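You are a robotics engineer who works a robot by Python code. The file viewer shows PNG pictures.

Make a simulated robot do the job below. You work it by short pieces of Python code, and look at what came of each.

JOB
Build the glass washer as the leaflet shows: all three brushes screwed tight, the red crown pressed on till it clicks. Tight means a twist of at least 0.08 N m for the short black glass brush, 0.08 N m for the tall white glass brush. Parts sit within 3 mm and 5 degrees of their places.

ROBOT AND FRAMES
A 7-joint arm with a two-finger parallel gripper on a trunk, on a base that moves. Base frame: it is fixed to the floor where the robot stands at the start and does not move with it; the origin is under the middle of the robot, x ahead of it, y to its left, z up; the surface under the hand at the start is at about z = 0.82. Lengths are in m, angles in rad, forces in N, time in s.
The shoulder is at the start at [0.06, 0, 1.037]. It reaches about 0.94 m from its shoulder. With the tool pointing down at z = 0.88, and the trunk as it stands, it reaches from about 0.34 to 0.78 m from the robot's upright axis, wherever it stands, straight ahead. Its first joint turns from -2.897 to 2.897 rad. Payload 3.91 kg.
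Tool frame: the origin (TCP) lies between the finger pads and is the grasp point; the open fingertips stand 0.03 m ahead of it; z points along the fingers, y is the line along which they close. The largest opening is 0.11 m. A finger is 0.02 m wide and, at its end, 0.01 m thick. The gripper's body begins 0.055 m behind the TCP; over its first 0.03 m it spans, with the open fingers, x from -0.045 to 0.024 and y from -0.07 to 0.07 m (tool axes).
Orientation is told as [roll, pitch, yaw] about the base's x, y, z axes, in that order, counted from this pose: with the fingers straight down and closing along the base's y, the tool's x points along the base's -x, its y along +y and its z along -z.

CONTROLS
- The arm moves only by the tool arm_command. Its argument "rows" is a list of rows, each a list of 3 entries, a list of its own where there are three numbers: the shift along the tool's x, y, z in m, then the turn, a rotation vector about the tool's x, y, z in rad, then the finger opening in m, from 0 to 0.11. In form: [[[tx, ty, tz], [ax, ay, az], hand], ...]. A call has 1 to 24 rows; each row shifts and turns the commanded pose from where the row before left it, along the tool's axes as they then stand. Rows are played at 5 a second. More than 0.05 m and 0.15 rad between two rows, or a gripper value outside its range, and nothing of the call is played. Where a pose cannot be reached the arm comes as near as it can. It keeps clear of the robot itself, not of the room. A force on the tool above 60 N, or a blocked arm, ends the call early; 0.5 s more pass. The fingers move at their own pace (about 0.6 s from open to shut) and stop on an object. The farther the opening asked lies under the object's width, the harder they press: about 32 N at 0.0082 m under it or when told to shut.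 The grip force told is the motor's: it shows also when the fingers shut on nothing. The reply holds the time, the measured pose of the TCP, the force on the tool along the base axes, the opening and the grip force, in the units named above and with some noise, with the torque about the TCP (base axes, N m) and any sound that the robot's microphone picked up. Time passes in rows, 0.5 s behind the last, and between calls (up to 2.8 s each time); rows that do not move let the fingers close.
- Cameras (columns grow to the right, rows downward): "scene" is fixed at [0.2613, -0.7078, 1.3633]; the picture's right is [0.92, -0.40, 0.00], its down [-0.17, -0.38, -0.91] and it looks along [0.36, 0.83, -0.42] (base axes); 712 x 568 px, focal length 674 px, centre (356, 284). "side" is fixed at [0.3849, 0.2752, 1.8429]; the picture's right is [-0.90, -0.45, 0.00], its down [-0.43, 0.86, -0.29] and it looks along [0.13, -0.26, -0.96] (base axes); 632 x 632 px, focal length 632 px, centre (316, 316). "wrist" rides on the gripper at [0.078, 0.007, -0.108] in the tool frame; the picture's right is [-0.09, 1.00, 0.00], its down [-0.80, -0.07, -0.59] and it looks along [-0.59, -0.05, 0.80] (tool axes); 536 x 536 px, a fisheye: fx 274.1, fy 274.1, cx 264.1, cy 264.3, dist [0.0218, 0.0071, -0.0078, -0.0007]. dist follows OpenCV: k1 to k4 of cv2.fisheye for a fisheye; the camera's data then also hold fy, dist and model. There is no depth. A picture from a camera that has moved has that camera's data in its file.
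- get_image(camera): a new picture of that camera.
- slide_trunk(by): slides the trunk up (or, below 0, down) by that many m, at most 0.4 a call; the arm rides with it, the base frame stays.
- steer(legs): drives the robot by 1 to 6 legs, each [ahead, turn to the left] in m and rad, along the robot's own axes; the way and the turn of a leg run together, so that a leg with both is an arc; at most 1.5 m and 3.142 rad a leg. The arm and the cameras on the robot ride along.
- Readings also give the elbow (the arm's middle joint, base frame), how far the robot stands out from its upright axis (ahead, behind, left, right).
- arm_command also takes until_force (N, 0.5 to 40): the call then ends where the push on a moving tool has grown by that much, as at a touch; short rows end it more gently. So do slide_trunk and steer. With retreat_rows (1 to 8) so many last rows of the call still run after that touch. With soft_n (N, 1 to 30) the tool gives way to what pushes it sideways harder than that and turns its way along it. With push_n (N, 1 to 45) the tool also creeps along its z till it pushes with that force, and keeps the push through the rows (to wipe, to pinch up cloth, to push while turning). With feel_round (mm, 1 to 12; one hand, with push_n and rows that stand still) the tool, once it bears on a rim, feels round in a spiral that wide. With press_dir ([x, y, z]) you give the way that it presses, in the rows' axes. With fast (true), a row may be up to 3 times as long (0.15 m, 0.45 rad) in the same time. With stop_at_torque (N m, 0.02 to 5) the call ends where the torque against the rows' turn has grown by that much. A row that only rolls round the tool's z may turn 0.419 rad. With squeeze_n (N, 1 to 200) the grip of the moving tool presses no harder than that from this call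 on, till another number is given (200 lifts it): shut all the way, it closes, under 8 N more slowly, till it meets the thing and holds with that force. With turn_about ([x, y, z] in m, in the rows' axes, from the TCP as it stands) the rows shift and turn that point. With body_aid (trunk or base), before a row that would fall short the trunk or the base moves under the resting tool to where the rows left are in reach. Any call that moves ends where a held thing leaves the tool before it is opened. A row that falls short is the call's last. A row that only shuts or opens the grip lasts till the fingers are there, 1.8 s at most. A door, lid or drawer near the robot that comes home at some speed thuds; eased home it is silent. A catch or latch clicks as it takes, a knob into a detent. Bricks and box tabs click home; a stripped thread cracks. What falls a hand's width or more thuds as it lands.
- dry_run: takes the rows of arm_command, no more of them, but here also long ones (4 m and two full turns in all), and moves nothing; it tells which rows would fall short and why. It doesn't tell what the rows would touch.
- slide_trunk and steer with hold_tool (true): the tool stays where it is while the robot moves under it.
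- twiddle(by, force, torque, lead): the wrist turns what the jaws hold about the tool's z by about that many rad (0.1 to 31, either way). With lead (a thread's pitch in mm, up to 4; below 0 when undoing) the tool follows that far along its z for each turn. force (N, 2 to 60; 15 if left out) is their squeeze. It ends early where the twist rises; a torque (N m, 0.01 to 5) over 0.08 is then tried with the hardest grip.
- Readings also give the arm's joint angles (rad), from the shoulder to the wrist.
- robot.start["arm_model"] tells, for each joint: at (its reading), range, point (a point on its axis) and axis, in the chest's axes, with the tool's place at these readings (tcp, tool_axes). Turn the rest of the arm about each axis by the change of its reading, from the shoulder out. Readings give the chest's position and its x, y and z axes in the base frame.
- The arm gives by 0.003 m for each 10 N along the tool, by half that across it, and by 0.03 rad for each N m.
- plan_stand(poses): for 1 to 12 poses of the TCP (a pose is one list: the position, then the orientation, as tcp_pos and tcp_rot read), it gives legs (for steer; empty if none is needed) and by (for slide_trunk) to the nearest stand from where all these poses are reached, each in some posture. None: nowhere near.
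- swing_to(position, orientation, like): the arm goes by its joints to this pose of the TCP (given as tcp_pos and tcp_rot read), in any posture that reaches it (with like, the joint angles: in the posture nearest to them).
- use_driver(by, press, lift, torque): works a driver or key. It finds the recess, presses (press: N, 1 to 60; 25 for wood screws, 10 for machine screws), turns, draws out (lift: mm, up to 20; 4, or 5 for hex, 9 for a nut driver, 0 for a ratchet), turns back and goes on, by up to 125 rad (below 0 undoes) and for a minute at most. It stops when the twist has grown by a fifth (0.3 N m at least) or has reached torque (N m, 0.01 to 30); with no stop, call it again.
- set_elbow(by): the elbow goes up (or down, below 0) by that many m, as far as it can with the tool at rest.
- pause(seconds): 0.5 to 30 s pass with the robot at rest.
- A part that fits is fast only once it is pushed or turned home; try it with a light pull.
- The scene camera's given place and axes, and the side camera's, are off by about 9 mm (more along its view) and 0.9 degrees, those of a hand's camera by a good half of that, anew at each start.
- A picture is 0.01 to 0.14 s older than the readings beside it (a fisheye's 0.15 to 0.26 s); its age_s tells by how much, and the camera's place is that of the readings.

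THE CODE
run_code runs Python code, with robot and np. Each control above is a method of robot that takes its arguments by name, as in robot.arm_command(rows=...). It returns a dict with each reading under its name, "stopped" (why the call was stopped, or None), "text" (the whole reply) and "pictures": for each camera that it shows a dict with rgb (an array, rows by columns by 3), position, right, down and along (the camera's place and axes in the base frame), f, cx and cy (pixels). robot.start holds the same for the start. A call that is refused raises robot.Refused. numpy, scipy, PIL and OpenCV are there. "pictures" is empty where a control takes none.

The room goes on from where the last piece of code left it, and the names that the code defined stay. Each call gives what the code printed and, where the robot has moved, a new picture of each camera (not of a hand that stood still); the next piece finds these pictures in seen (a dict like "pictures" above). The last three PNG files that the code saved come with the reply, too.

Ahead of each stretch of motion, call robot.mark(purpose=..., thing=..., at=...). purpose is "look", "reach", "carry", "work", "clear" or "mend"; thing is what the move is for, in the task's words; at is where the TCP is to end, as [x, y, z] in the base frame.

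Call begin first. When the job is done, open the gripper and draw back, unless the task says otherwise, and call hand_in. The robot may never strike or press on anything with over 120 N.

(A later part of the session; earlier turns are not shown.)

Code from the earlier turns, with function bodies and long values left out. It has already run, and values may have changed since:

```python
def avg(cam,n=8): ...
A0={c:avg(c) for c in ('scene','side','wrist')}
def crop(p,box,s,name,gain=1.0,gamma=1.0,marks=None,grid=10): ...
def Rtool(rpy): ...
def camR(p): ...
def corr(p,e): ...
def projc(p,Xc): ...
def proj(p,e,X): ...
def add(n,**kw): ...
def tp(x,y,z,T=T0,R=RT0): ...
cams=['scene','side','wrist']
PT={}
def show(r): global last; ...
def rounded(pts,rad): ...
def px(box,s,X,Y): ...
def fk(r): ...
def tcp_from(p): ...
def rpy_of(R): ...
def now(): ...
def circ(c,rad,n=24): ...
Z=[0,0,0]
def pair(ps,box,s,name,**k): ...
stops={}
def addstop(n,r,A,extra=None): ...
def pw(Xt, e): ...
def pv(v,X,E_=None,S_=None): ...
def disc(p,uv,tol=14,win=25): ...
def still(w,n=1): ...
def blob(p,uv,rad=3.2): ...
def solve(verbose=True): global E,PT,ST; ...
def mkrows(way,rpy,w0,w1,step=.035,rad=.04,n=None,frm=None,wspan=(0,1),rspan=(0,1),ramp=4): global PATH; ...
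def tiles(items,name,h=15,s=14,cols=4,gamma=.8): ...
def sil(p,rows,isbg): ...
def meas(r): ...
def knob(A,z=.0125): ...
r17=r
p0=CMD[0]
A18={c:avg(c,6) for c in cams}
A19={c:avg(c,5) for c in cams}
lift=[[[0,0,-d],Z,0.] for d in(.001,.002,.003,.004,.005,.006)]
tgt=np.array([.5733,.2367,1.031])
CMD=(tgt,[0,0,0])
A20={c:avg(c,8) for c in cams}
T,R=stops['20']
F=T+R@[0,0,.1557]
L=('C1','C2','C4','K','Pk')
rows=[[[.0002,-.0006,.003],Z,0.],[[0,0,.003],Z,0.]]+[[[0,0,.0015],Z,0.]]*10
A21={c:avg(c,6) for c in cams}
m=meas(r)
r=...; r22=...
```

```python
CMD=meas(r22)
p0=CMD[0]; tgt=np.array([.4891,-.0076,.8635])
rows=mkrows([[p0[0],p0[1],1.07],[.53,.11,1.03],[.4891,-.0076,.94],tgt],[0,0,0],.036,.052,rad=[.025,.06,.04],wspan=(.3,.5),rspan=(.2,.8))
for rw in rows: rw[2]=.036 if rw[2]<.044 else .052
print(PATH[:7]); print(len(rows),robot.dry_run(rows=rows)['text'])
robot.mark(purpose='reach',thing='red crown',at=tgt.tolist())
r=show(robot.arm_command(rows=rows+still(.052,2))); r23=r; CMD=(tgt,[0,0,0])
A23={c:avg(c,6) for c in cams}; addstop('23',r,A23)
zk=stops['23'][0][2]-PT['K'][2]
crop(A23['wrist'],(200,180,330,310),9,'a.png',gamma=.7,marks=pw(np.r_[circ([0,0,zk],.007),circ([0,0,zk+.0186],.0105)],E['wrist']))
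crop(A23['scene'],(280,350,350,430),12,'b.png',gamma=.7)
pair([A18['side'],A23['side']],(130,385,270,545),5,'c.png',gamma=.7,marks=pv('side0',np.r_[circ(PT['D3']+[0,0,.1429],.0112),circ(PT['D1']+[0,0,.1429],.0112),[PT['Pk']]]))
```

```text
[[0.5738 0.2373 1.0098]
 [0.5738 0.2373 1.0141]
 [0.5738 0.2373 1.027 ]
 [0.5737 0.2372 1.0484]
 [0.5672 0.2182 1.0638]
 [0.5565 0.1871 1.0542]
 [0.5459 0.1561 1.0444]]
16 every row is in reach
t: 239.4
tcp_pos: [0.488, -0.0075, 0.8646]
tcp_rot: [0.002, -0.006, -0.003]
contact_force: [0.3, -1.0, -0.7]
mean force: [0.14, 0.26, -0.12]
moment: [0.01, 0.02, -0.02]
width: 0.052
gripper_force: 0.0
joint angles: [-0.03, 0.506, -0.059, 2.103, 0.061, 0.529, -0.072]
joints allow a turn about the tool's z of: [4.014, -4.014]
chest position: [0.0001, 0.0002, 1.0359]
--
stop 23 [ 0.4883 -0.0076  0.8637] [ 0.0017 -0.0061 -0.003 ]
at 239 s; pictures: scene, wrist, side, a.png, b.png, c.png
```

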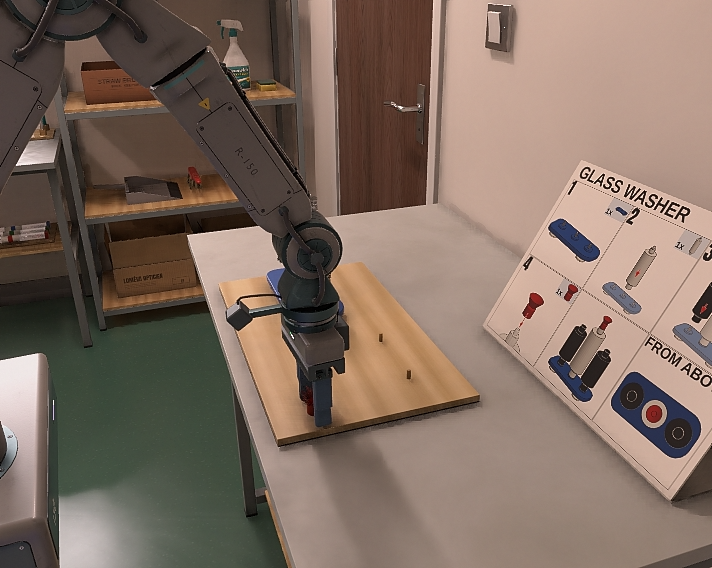

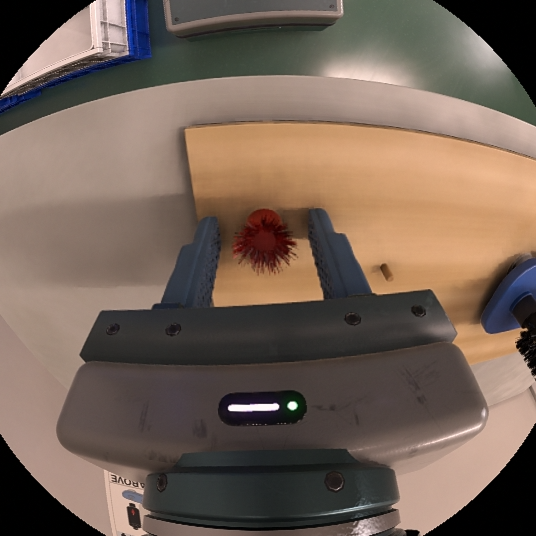

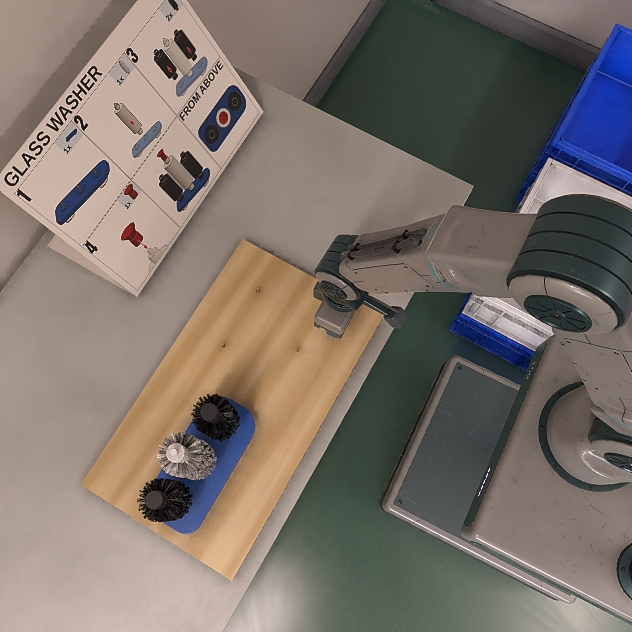

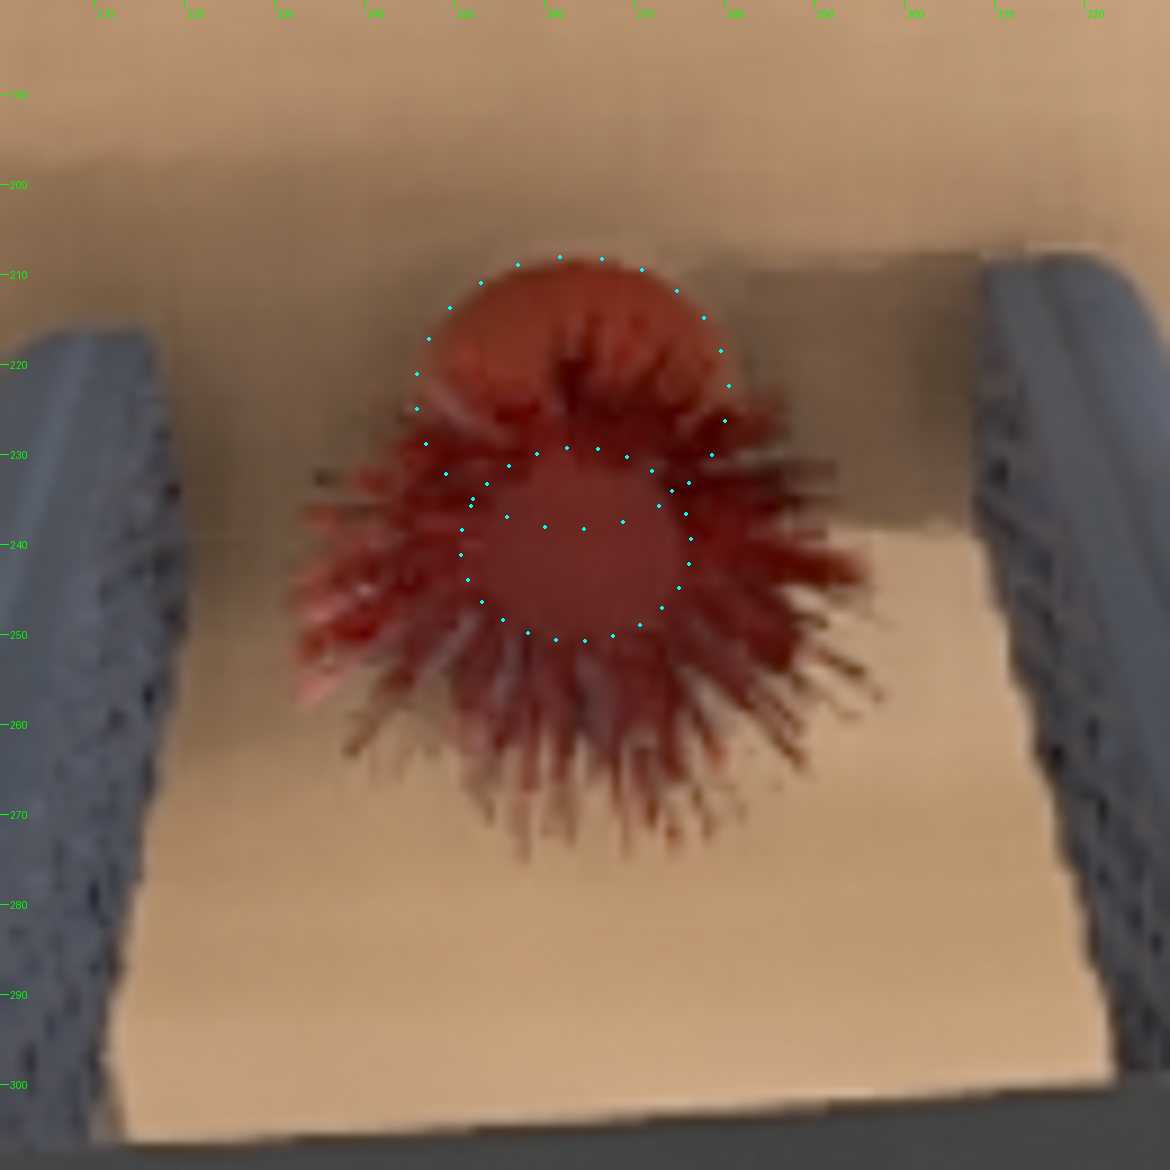

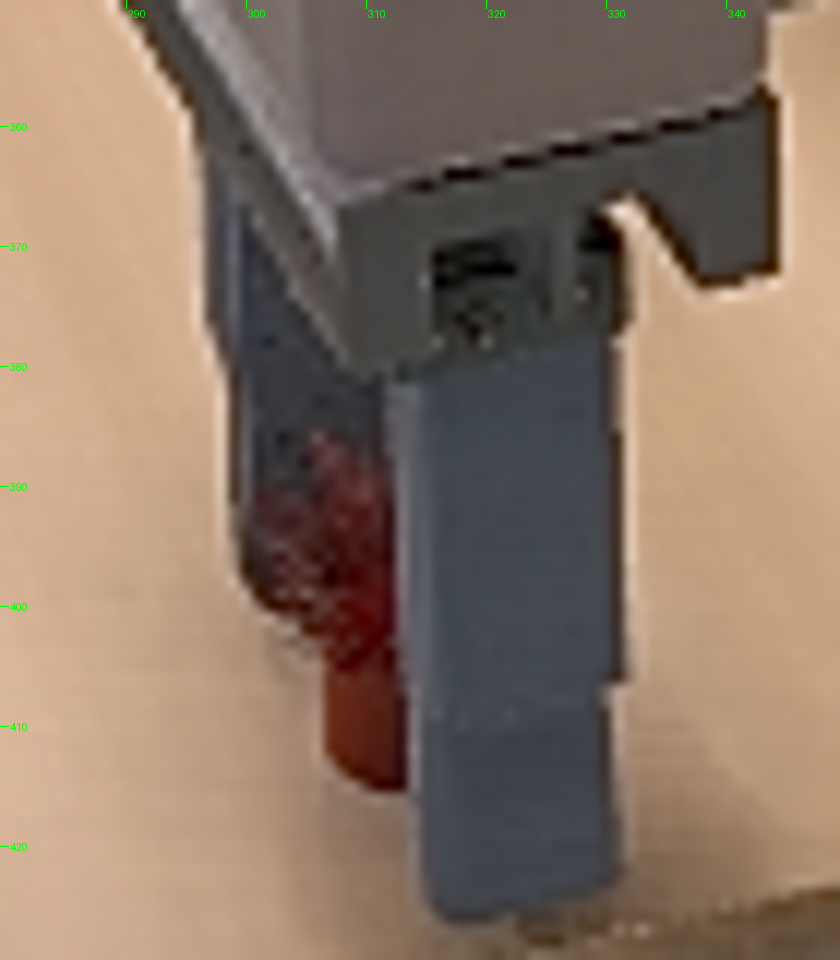

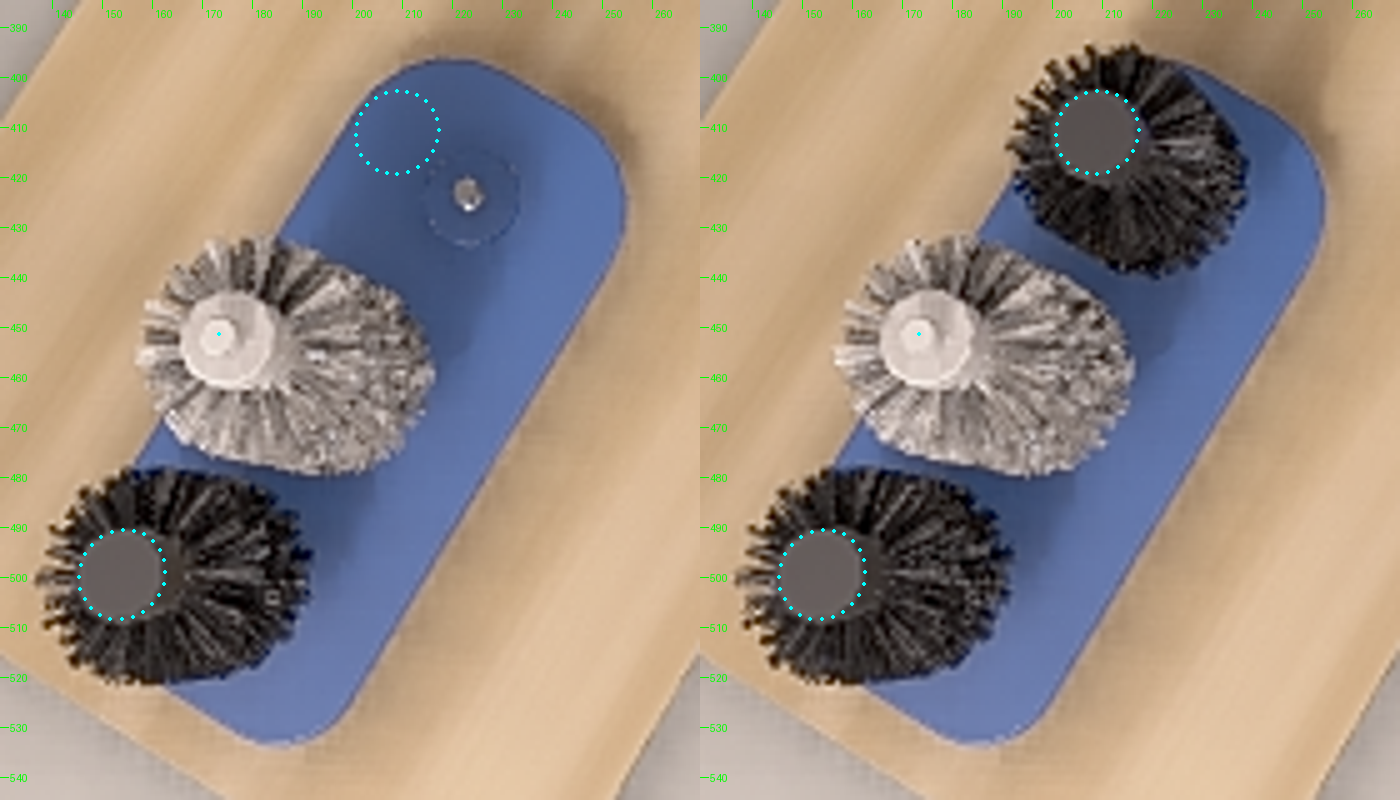

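```python
r=show(robot.arm_command(rows=still(0.,3))); r24=r
A24={c:avg(c,6) for c in cams}
crop(A24['wrist'],(200,180,330,310),9,'a.png',gamma=.7,marks=pw(np.r_[circ([0,0,zk],.007),circ([0,0,zk+.0186],.0105)],E['wrist']))
crop(A24['scene'],(280,350,350,430),12,'b.png',gamma=.7)
```

```text
t: 240.4
tcp_pos: [0.488, -0.0074, 0.8646]
tcp_rot: [0.002, -0.006, -0.003]
contact_force: [0.1, -0.4, -0.6]
mean force: [0.01, 0.0, 0.16]
moment: [0.02, -0.02, 0.05]
width: 0.0279
gripper_force: 32.3
joint angles: [-0.03, 0.506, -0.059, 2.103, 0.061, 0.529, -0.072]
joints allow a turn about the tool's z of: [4.014, -4.014]
chest position: [0.0001, 0.0001, 1.0359]
--
at 240 s; pictures: scene, wrist, side, a.png, b.png
```

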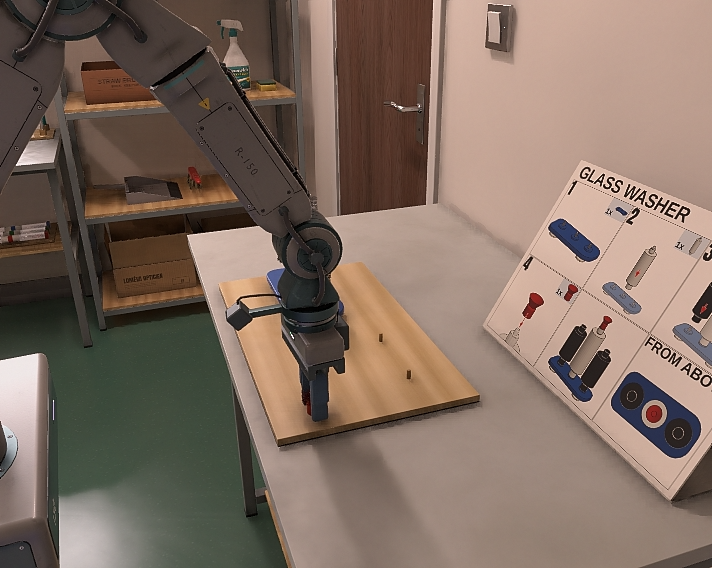

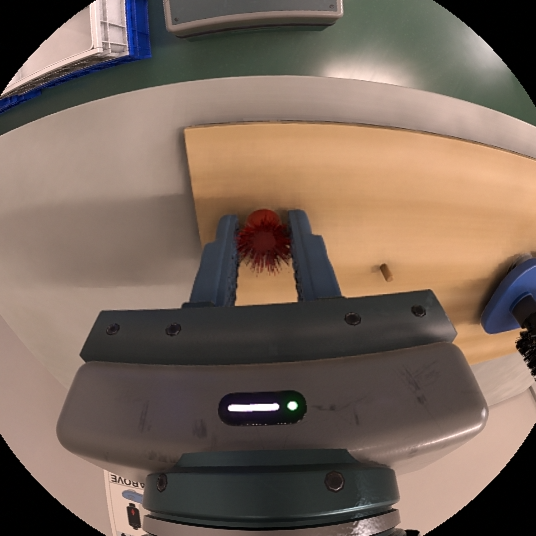

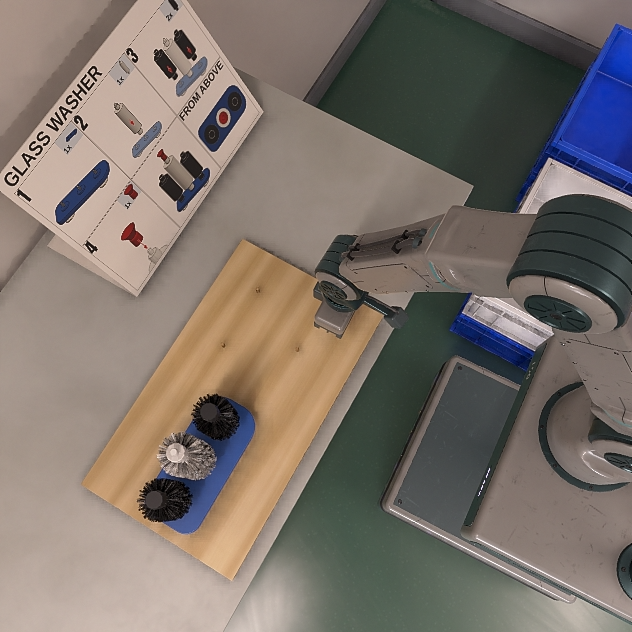

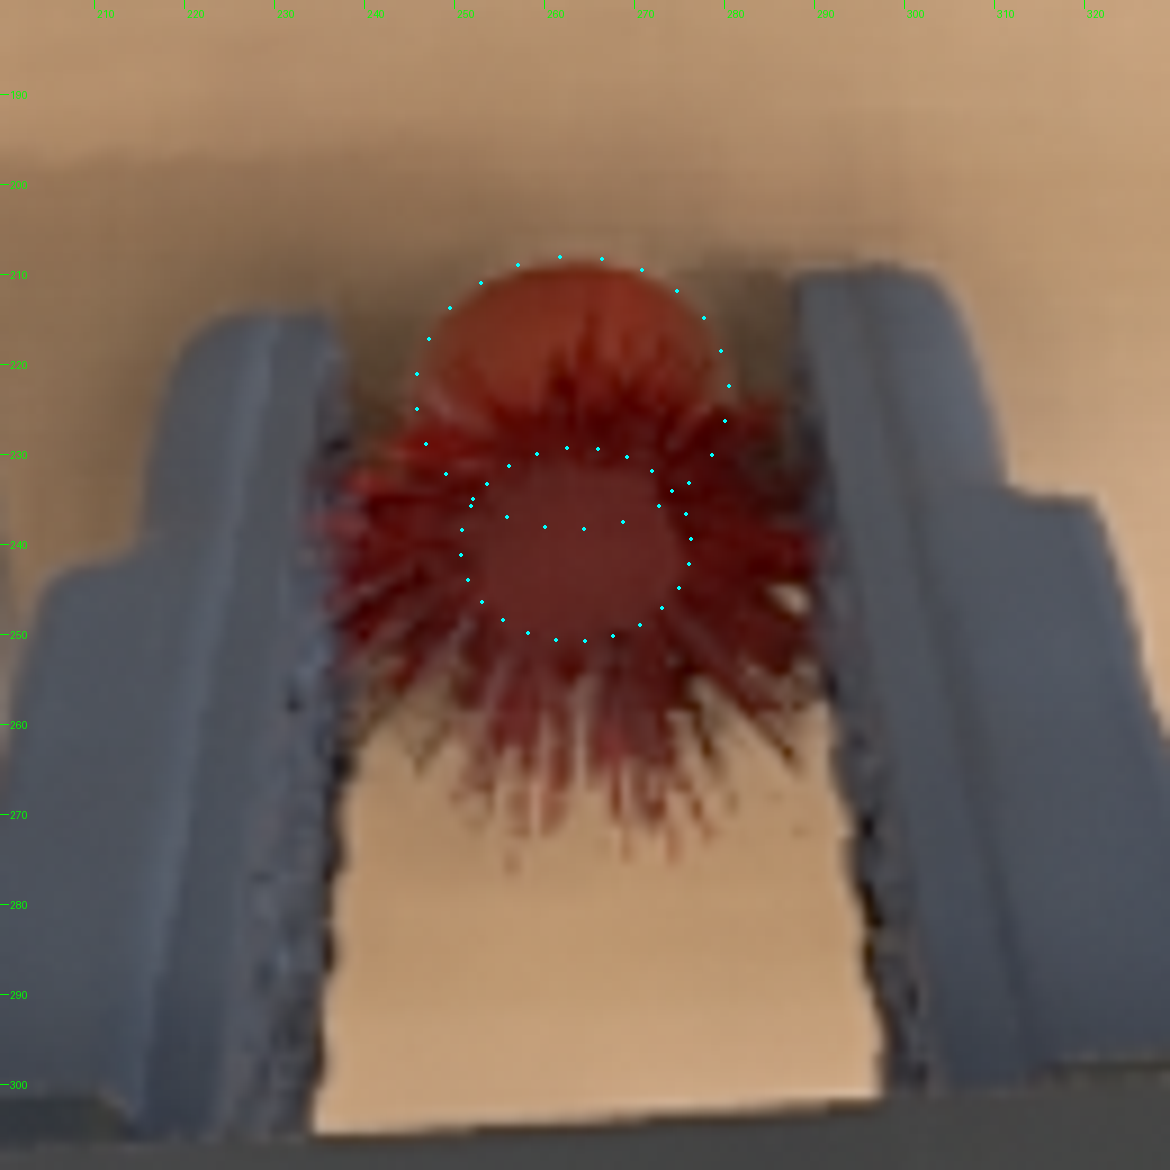

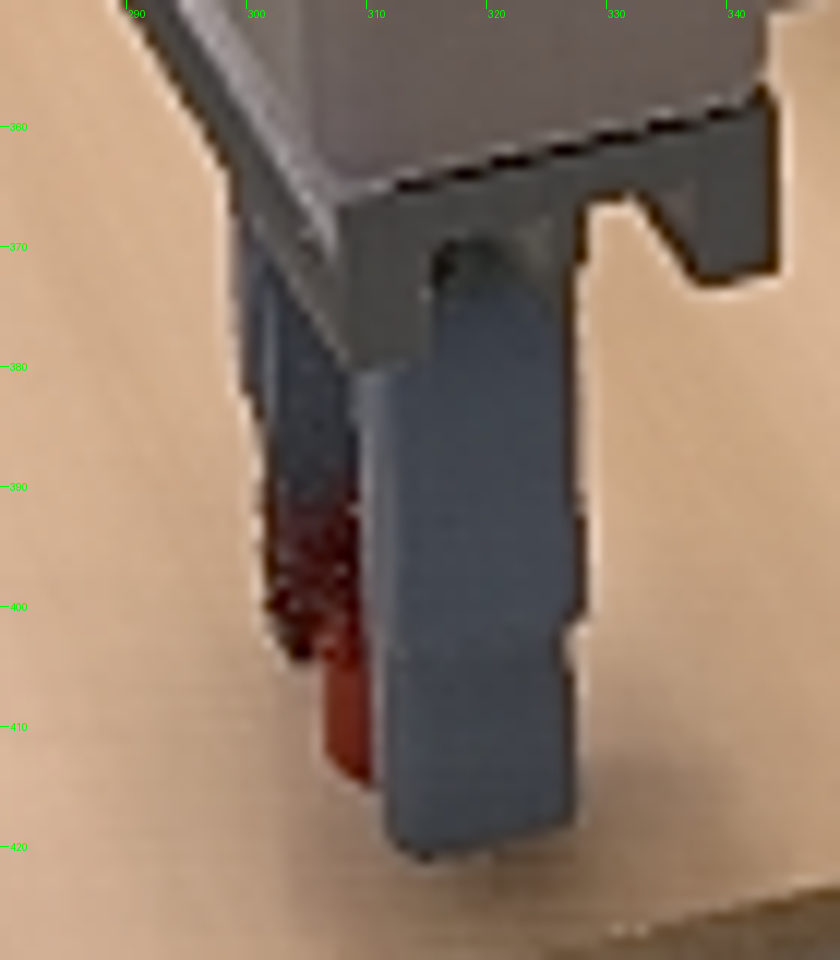

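```python
robot.mark(purpose='carry',thing='red crown',at=[.577,.3028,1.078])
lift=[[[0,0,-d],Z,0.] for d in(.002,.004,.006)]
CMD=(np.array([.4887,-.0076,.8636+.012]),[0,0,0])
tgt=np.array([.5771,.3027,1.090])
rows=mkrows([[.4887,-.0076,.94],[.54,.17,1.12],[.5771,.3027,1.12],tgt],[0,0,0],0,0,rad=[.05,.07,.028],step=.033,ramp=3)
print(len(rows),robot.dry_run(rows=lift+rows)['text'])
r=show(robot.arm_command(rows=lift+rows+still(0.,2))); CMD=(tgt,[0,0,0]); r25=r
A25={c:avg(c,8) for c in cams}; addstop('25',r,A25)
zp=stops['25'][0][2]-PT['Pk'][2]
crop(A25['wrist'],(210,165,320,285),10,'a.png',gamma=.7,marks=pw(np.r_[circ([0,0,zk],.007),circ([0,0,zk+.0186],.0105),circ([0,0,zp+.0112],.0115)],E['wrist']))
crop(A25['scene'],(270,140,330,210),14,'b.png',gamma=.7)
PT['T1']=PT['D1']+[.0004,0,.1429]; PT['T3']=PT['D3']+[0,0,.1429]
L=('C1','C2','C3','C4','T1','T3')
tiles([(A25['wrist'],pv('w25',PT[n])[0]) for n in L],'c.png',h=16,s=12,cols=3)
for n in L: print(n,pv('w25',PT[n])[0])
for n in ('T1','T3'): print(n,disc(A25['wrist'],pv('w25',PT[n])[0],10),disc(A23['side'],pv('side0',PT[n])[0],18),pv('side0',PT[n])[0])
```

```text
18 every row is in reach
t: 245.1
tcp_pos: [0.5773, 0.3024, 1.0915]
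tcp_rot: [0.004, 0.0, -0.004]
contact_force: [0.4, 0.2, -0.1]
mean force: [-0.02, -0.09, 0.16]
moment: [0.01, -0.05, -0.01]
width: 0.0279
gripper_force: 31.7
joint angles: [-0.496, 0.609, 0.054, 1.155, -0.028, 1.375, 0.55]
joints allow a turn about the tool's z of: [2.793, -3.84]
chest position: [0.0, 0.0002, 1.0359]
--
stop 25 [0.5776 0.3023 1.0912] [ 0.0048  0.0003 -0.0033]
C1 [27.7494 97.3218]
C2 [ 73.9758 245.5831]
C3 [339.6912 233.8309]
C4 [356.5935  49.4623]
T1 [180.8296 190.8213]
T3 [343.41   185.3397]
T1 (array([181.2221, 192.8961]), np.float64(11.237857773767159)) (array([208.3123, 411.362 ]), np.float64(8.49452013502164)) [208.645  410.8288]
T3 (array([343.0842, 185.3322]), np.float64(12.024652419050911)) (array([153.3602, 499.5575]), np.float64(8.547053227819513)) [153.9661 499.3871]
at 245 s; pictures: scene, wrist, side, a.png, b.png, c.png
```

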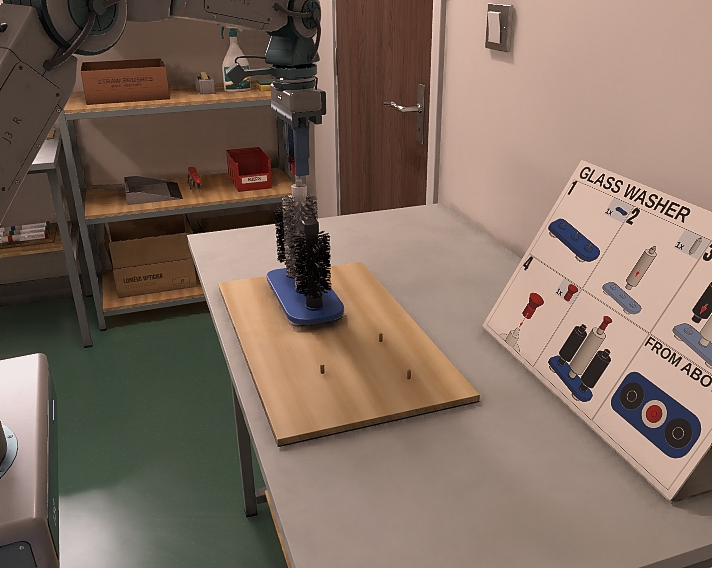

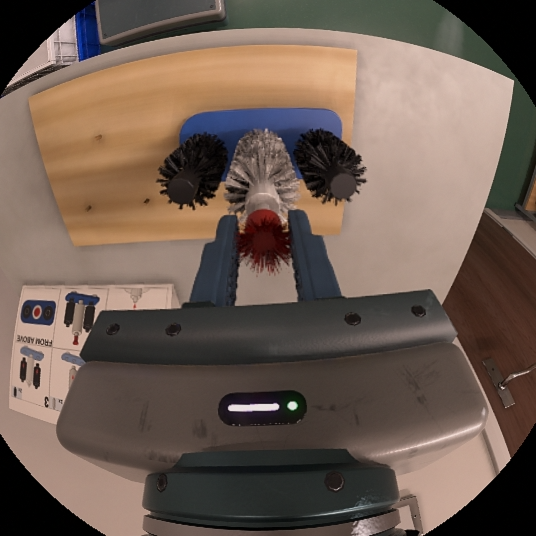

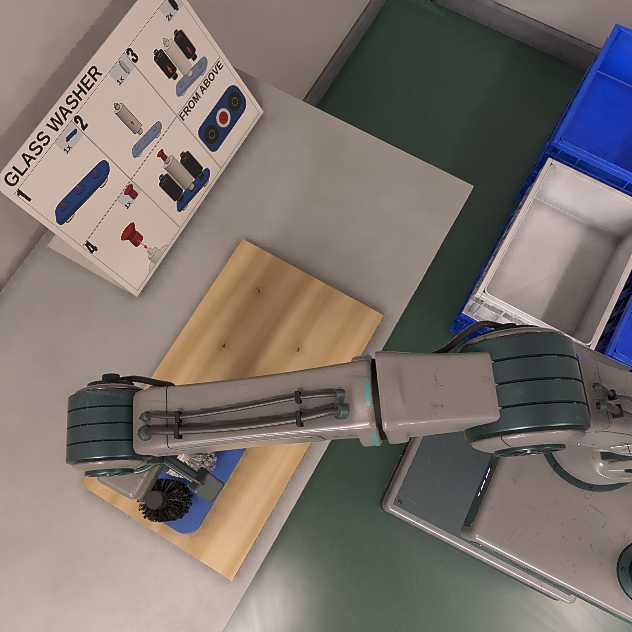

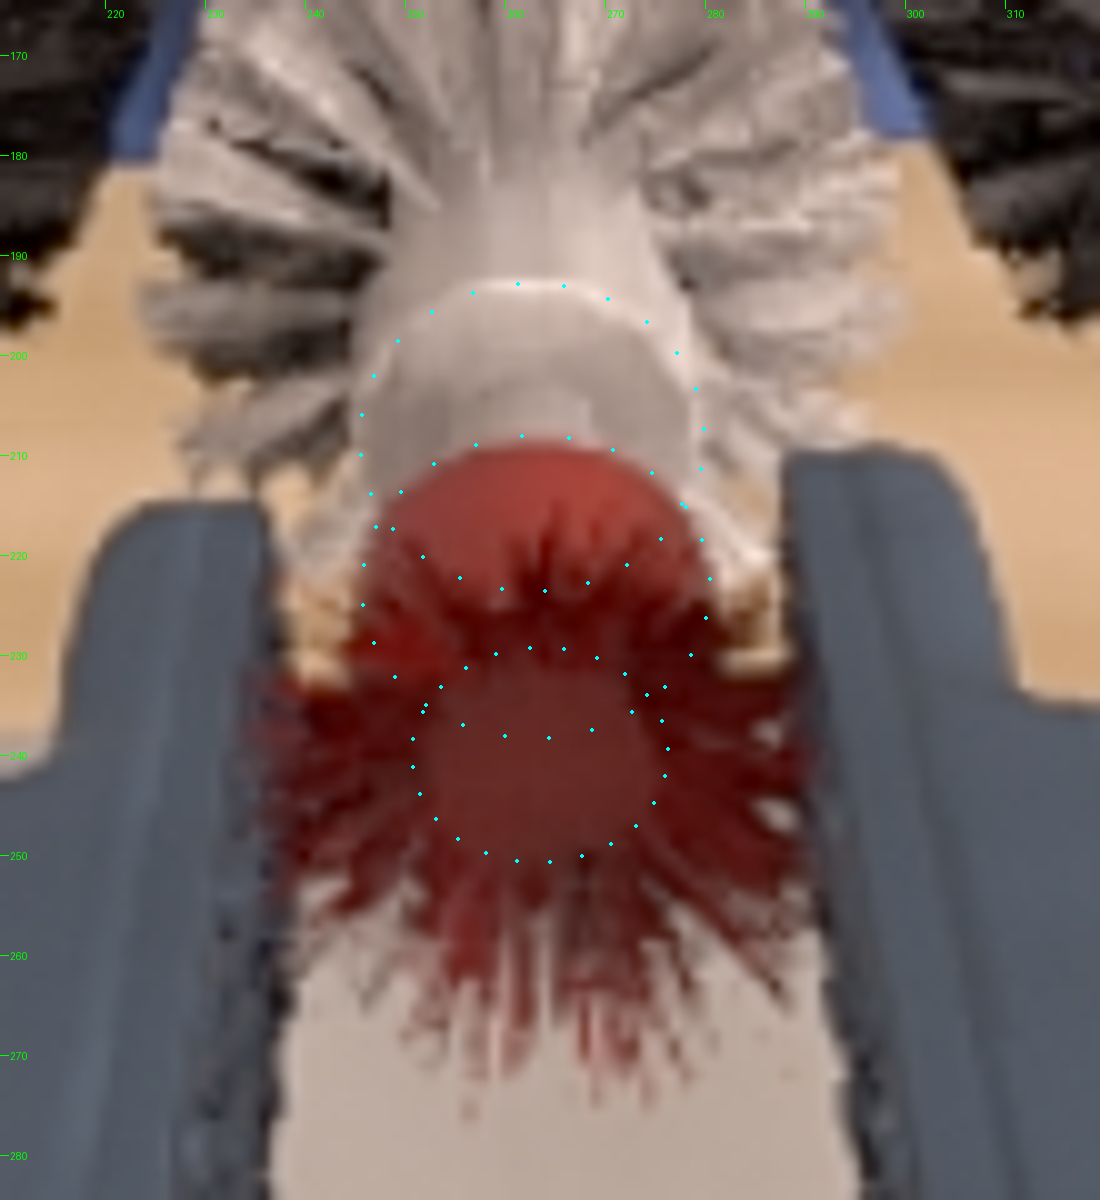

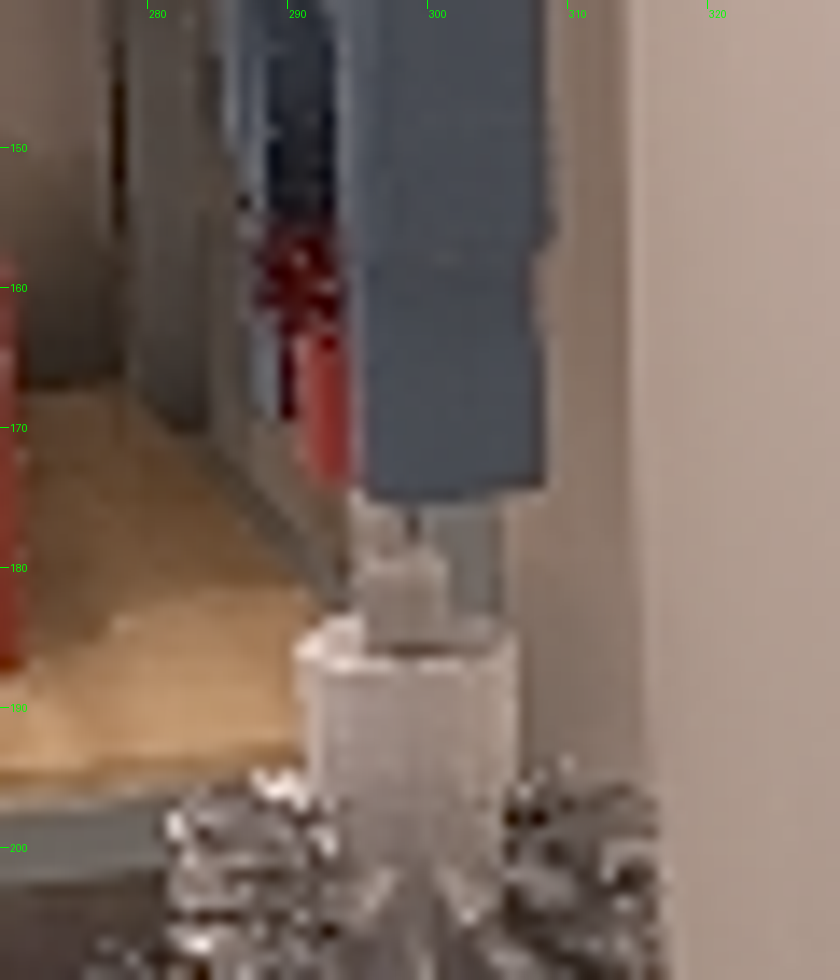

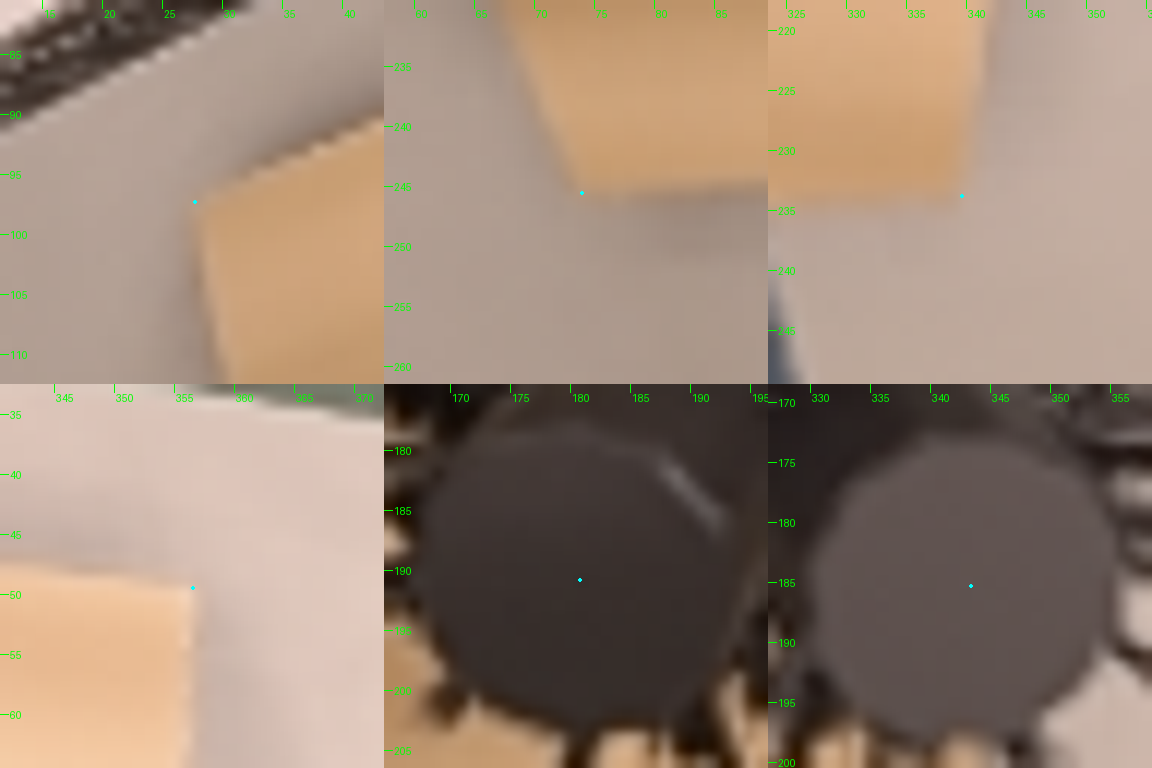

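```python
rows=[[[0,-.0003,.003],Z,0.],[[0,0,.003],Z,0.]]+[[[0,0,.0015],Z,0.]]*11
r=show(robot.arm_command(rows=rows,until_force=4)); r26=r
A26={c:avg(c,6) for c in cams}; print(meas(r))
pair([A25['wrist'],A26['wrist']],(215,170,315,285),7,'a.png',gamma=.7)
pair([A25['scene'],A26['scene']],(275,145,325,210),14,'b.png',gamma=.7)
```

```text
t: 248.4
tcp_pos: [0.5772, 0.3022, 1.0699]
tcp_rot: [0.004, 0.0, -0.004]
contact_force: [-2.3, 2.0, 0.7]
moment: [-0.04, -0.01, -0.03]
width: 0.0279
gripper_force: 32.1
joint angles: [-0.496, 0.616, 0.054, 1.203, -0.028, 1.323, 0.552]
joints allow a turn about the tool's z of: [2.793, -4.014]
chest position: [-0.0002, 0.0003, 1.0359]
heard: snap
stopped in row 13: the force on the tool changed by as much as was asked; the commanded pose now lies on the row's line, as far along as the tool got
--
(array([0.5774, 0.3023, 1.0707]), [np.float64(0.0036430425567442774), np.float64(0.0007616234458174276), np.float64(-0.003977220985650289)])
at 248 s; pictures: scene, wrist, side, a.png, b.png
```

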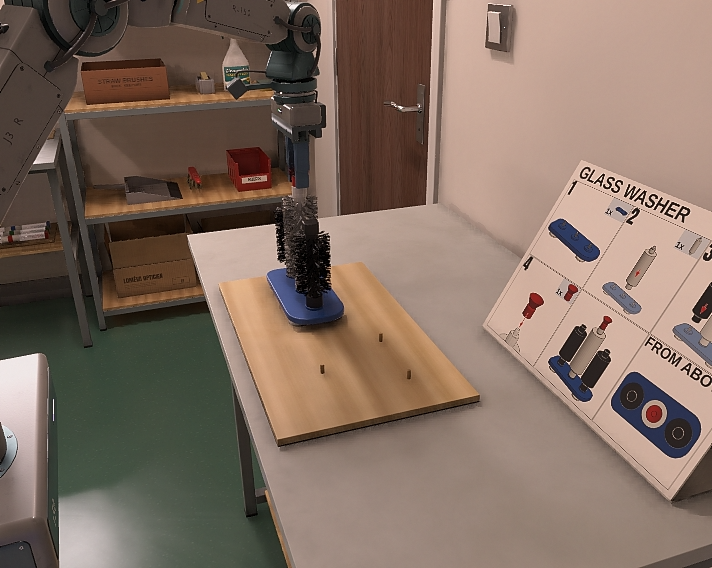

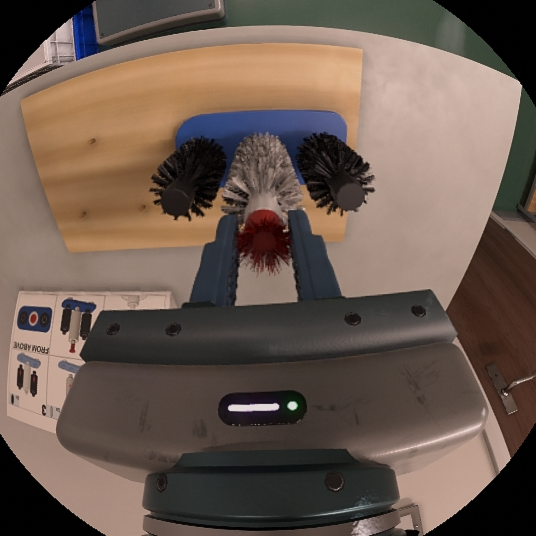

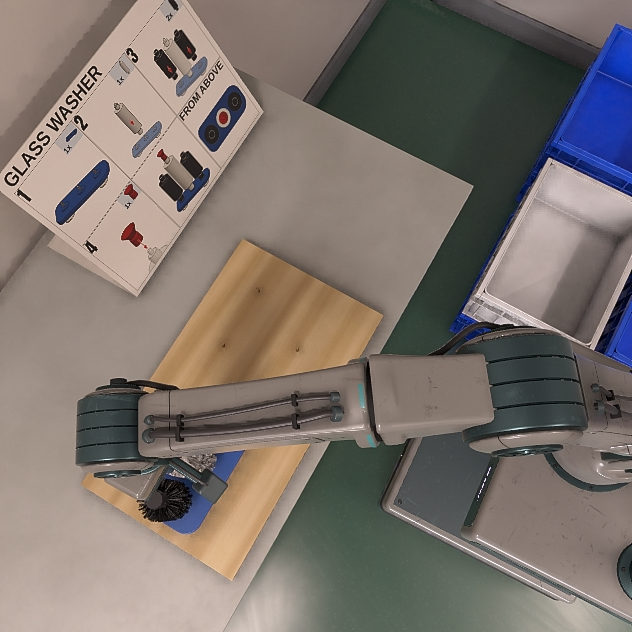

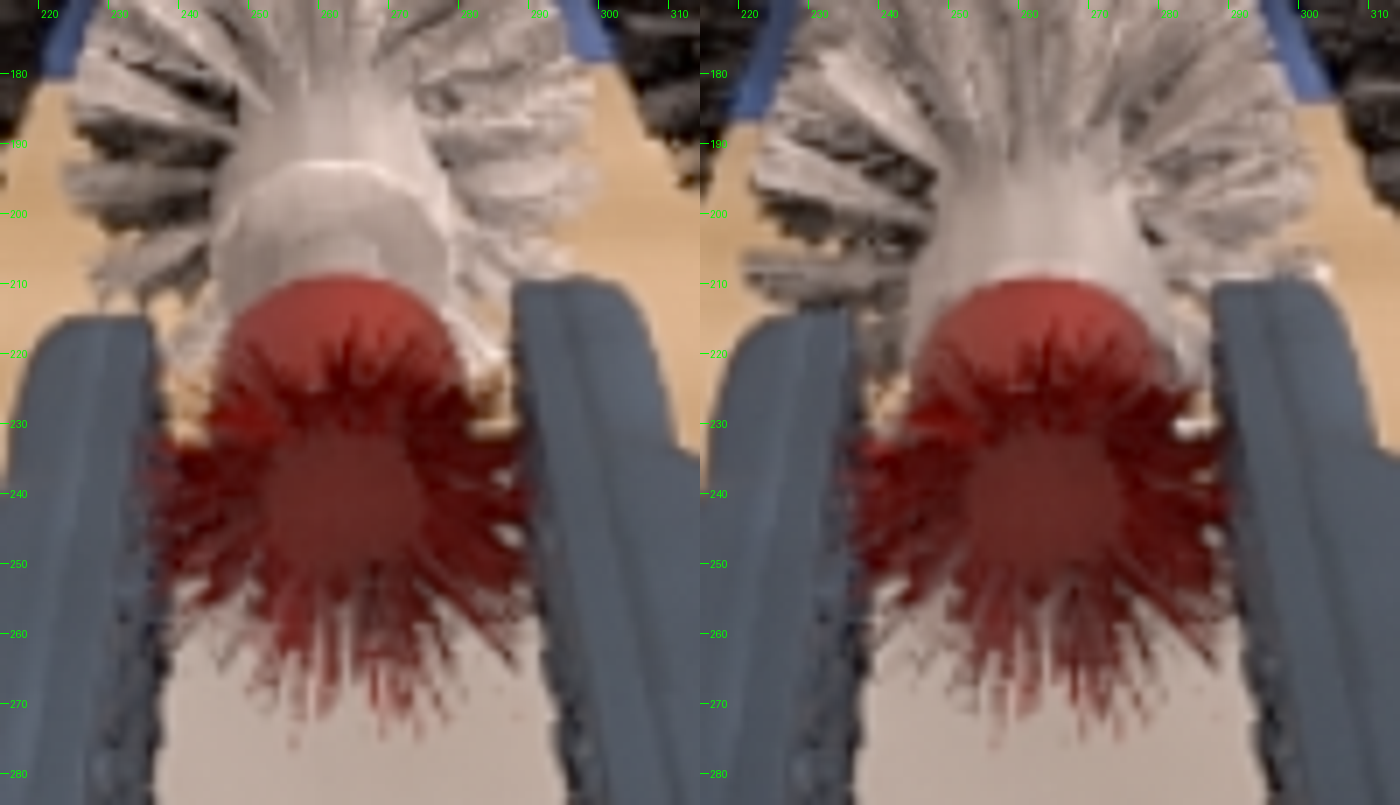

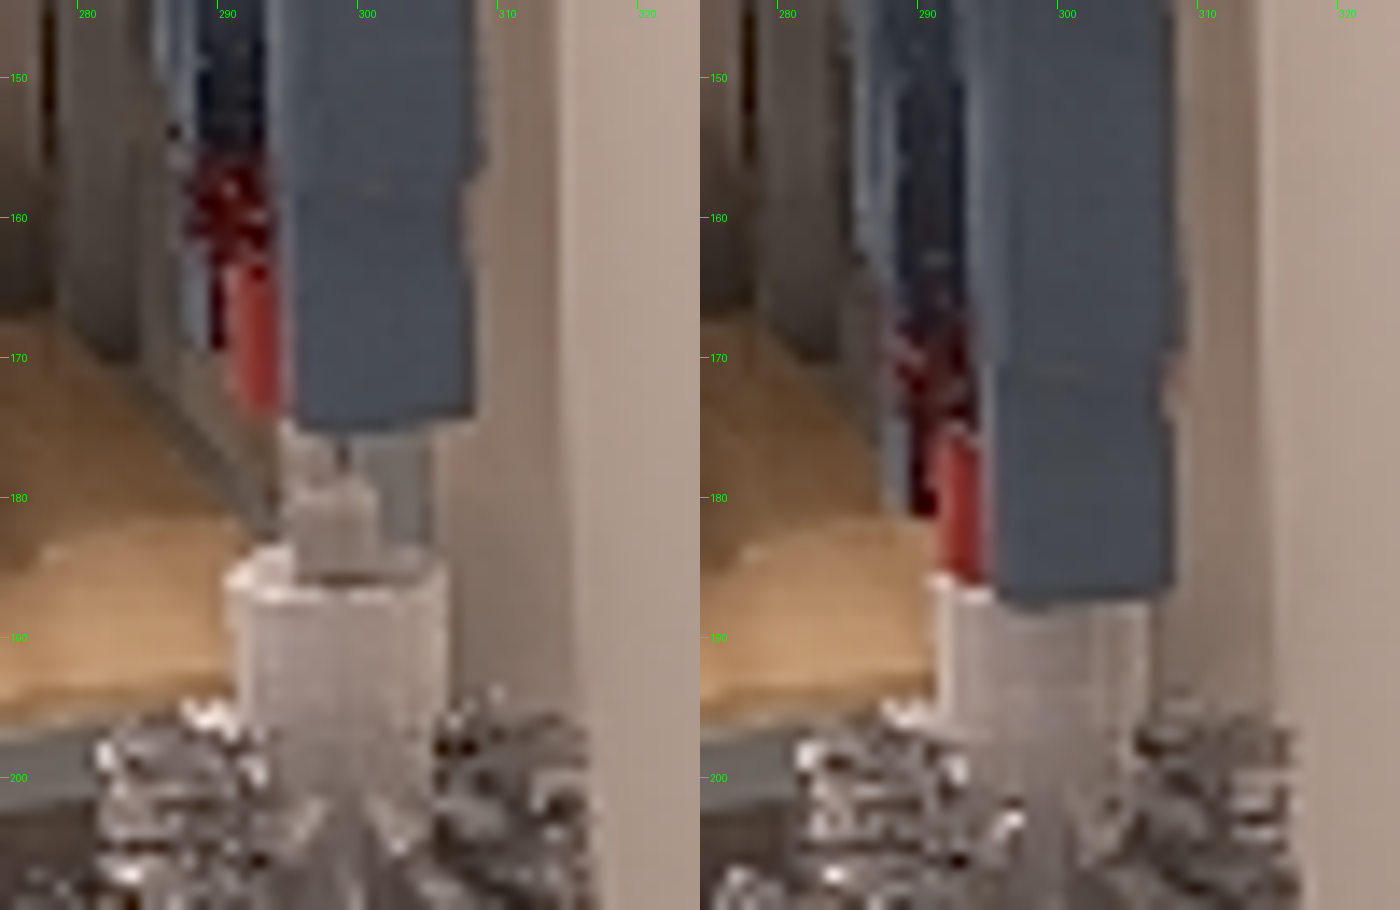

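```python
robot.mark(purpose='work',thing='red crown',at=[.5771,.3026,1.0717])
r=show(robot.arm_command(rows=[[[.00015,.00015,-.0005],Z,0.]]*2+still(0.,3))); r27=r
A27={c:avg(c,6) for c in cams}; print(meas(r))
pair([A26['wrist'],A27['wrist']],(215,170,315,285),7,'a.png',gamma=.7)
pair([A26['scene'],A27['scene']],(275,145,325,210),14,'b.png',gamma=.7)
```

```text
t: 249.5
tcp_pos: [0.5771, 0.3023, 1.0699]
tcp_rot: [0.004, 0.002, -0.004]
contact_force: [-1.3, 0.3, -2.3]
mean force: [-1.9, -0.22, -2.12]
moment: [-0.02, 0.01, -0.02]
width: 0.0279
gripper_force: 31.8
joint angles: [-0.497, 0.616, 0.054, 1.203, -0.028, 1.323, 0.552]
joints allow a turn about the tool's z of: [2.793, -4.014]
chest position: [0.0, 0.0004, 1.0359]
--
(array([0.5774, 0.3025, 1.0707]), [np.float64(0.003453343732836242), np.float64(0.0020197801620935865), np.float64(-0.0041528633158688065)])
at 250 s; pictures: scene, wrist, side, a.png, b.png
```

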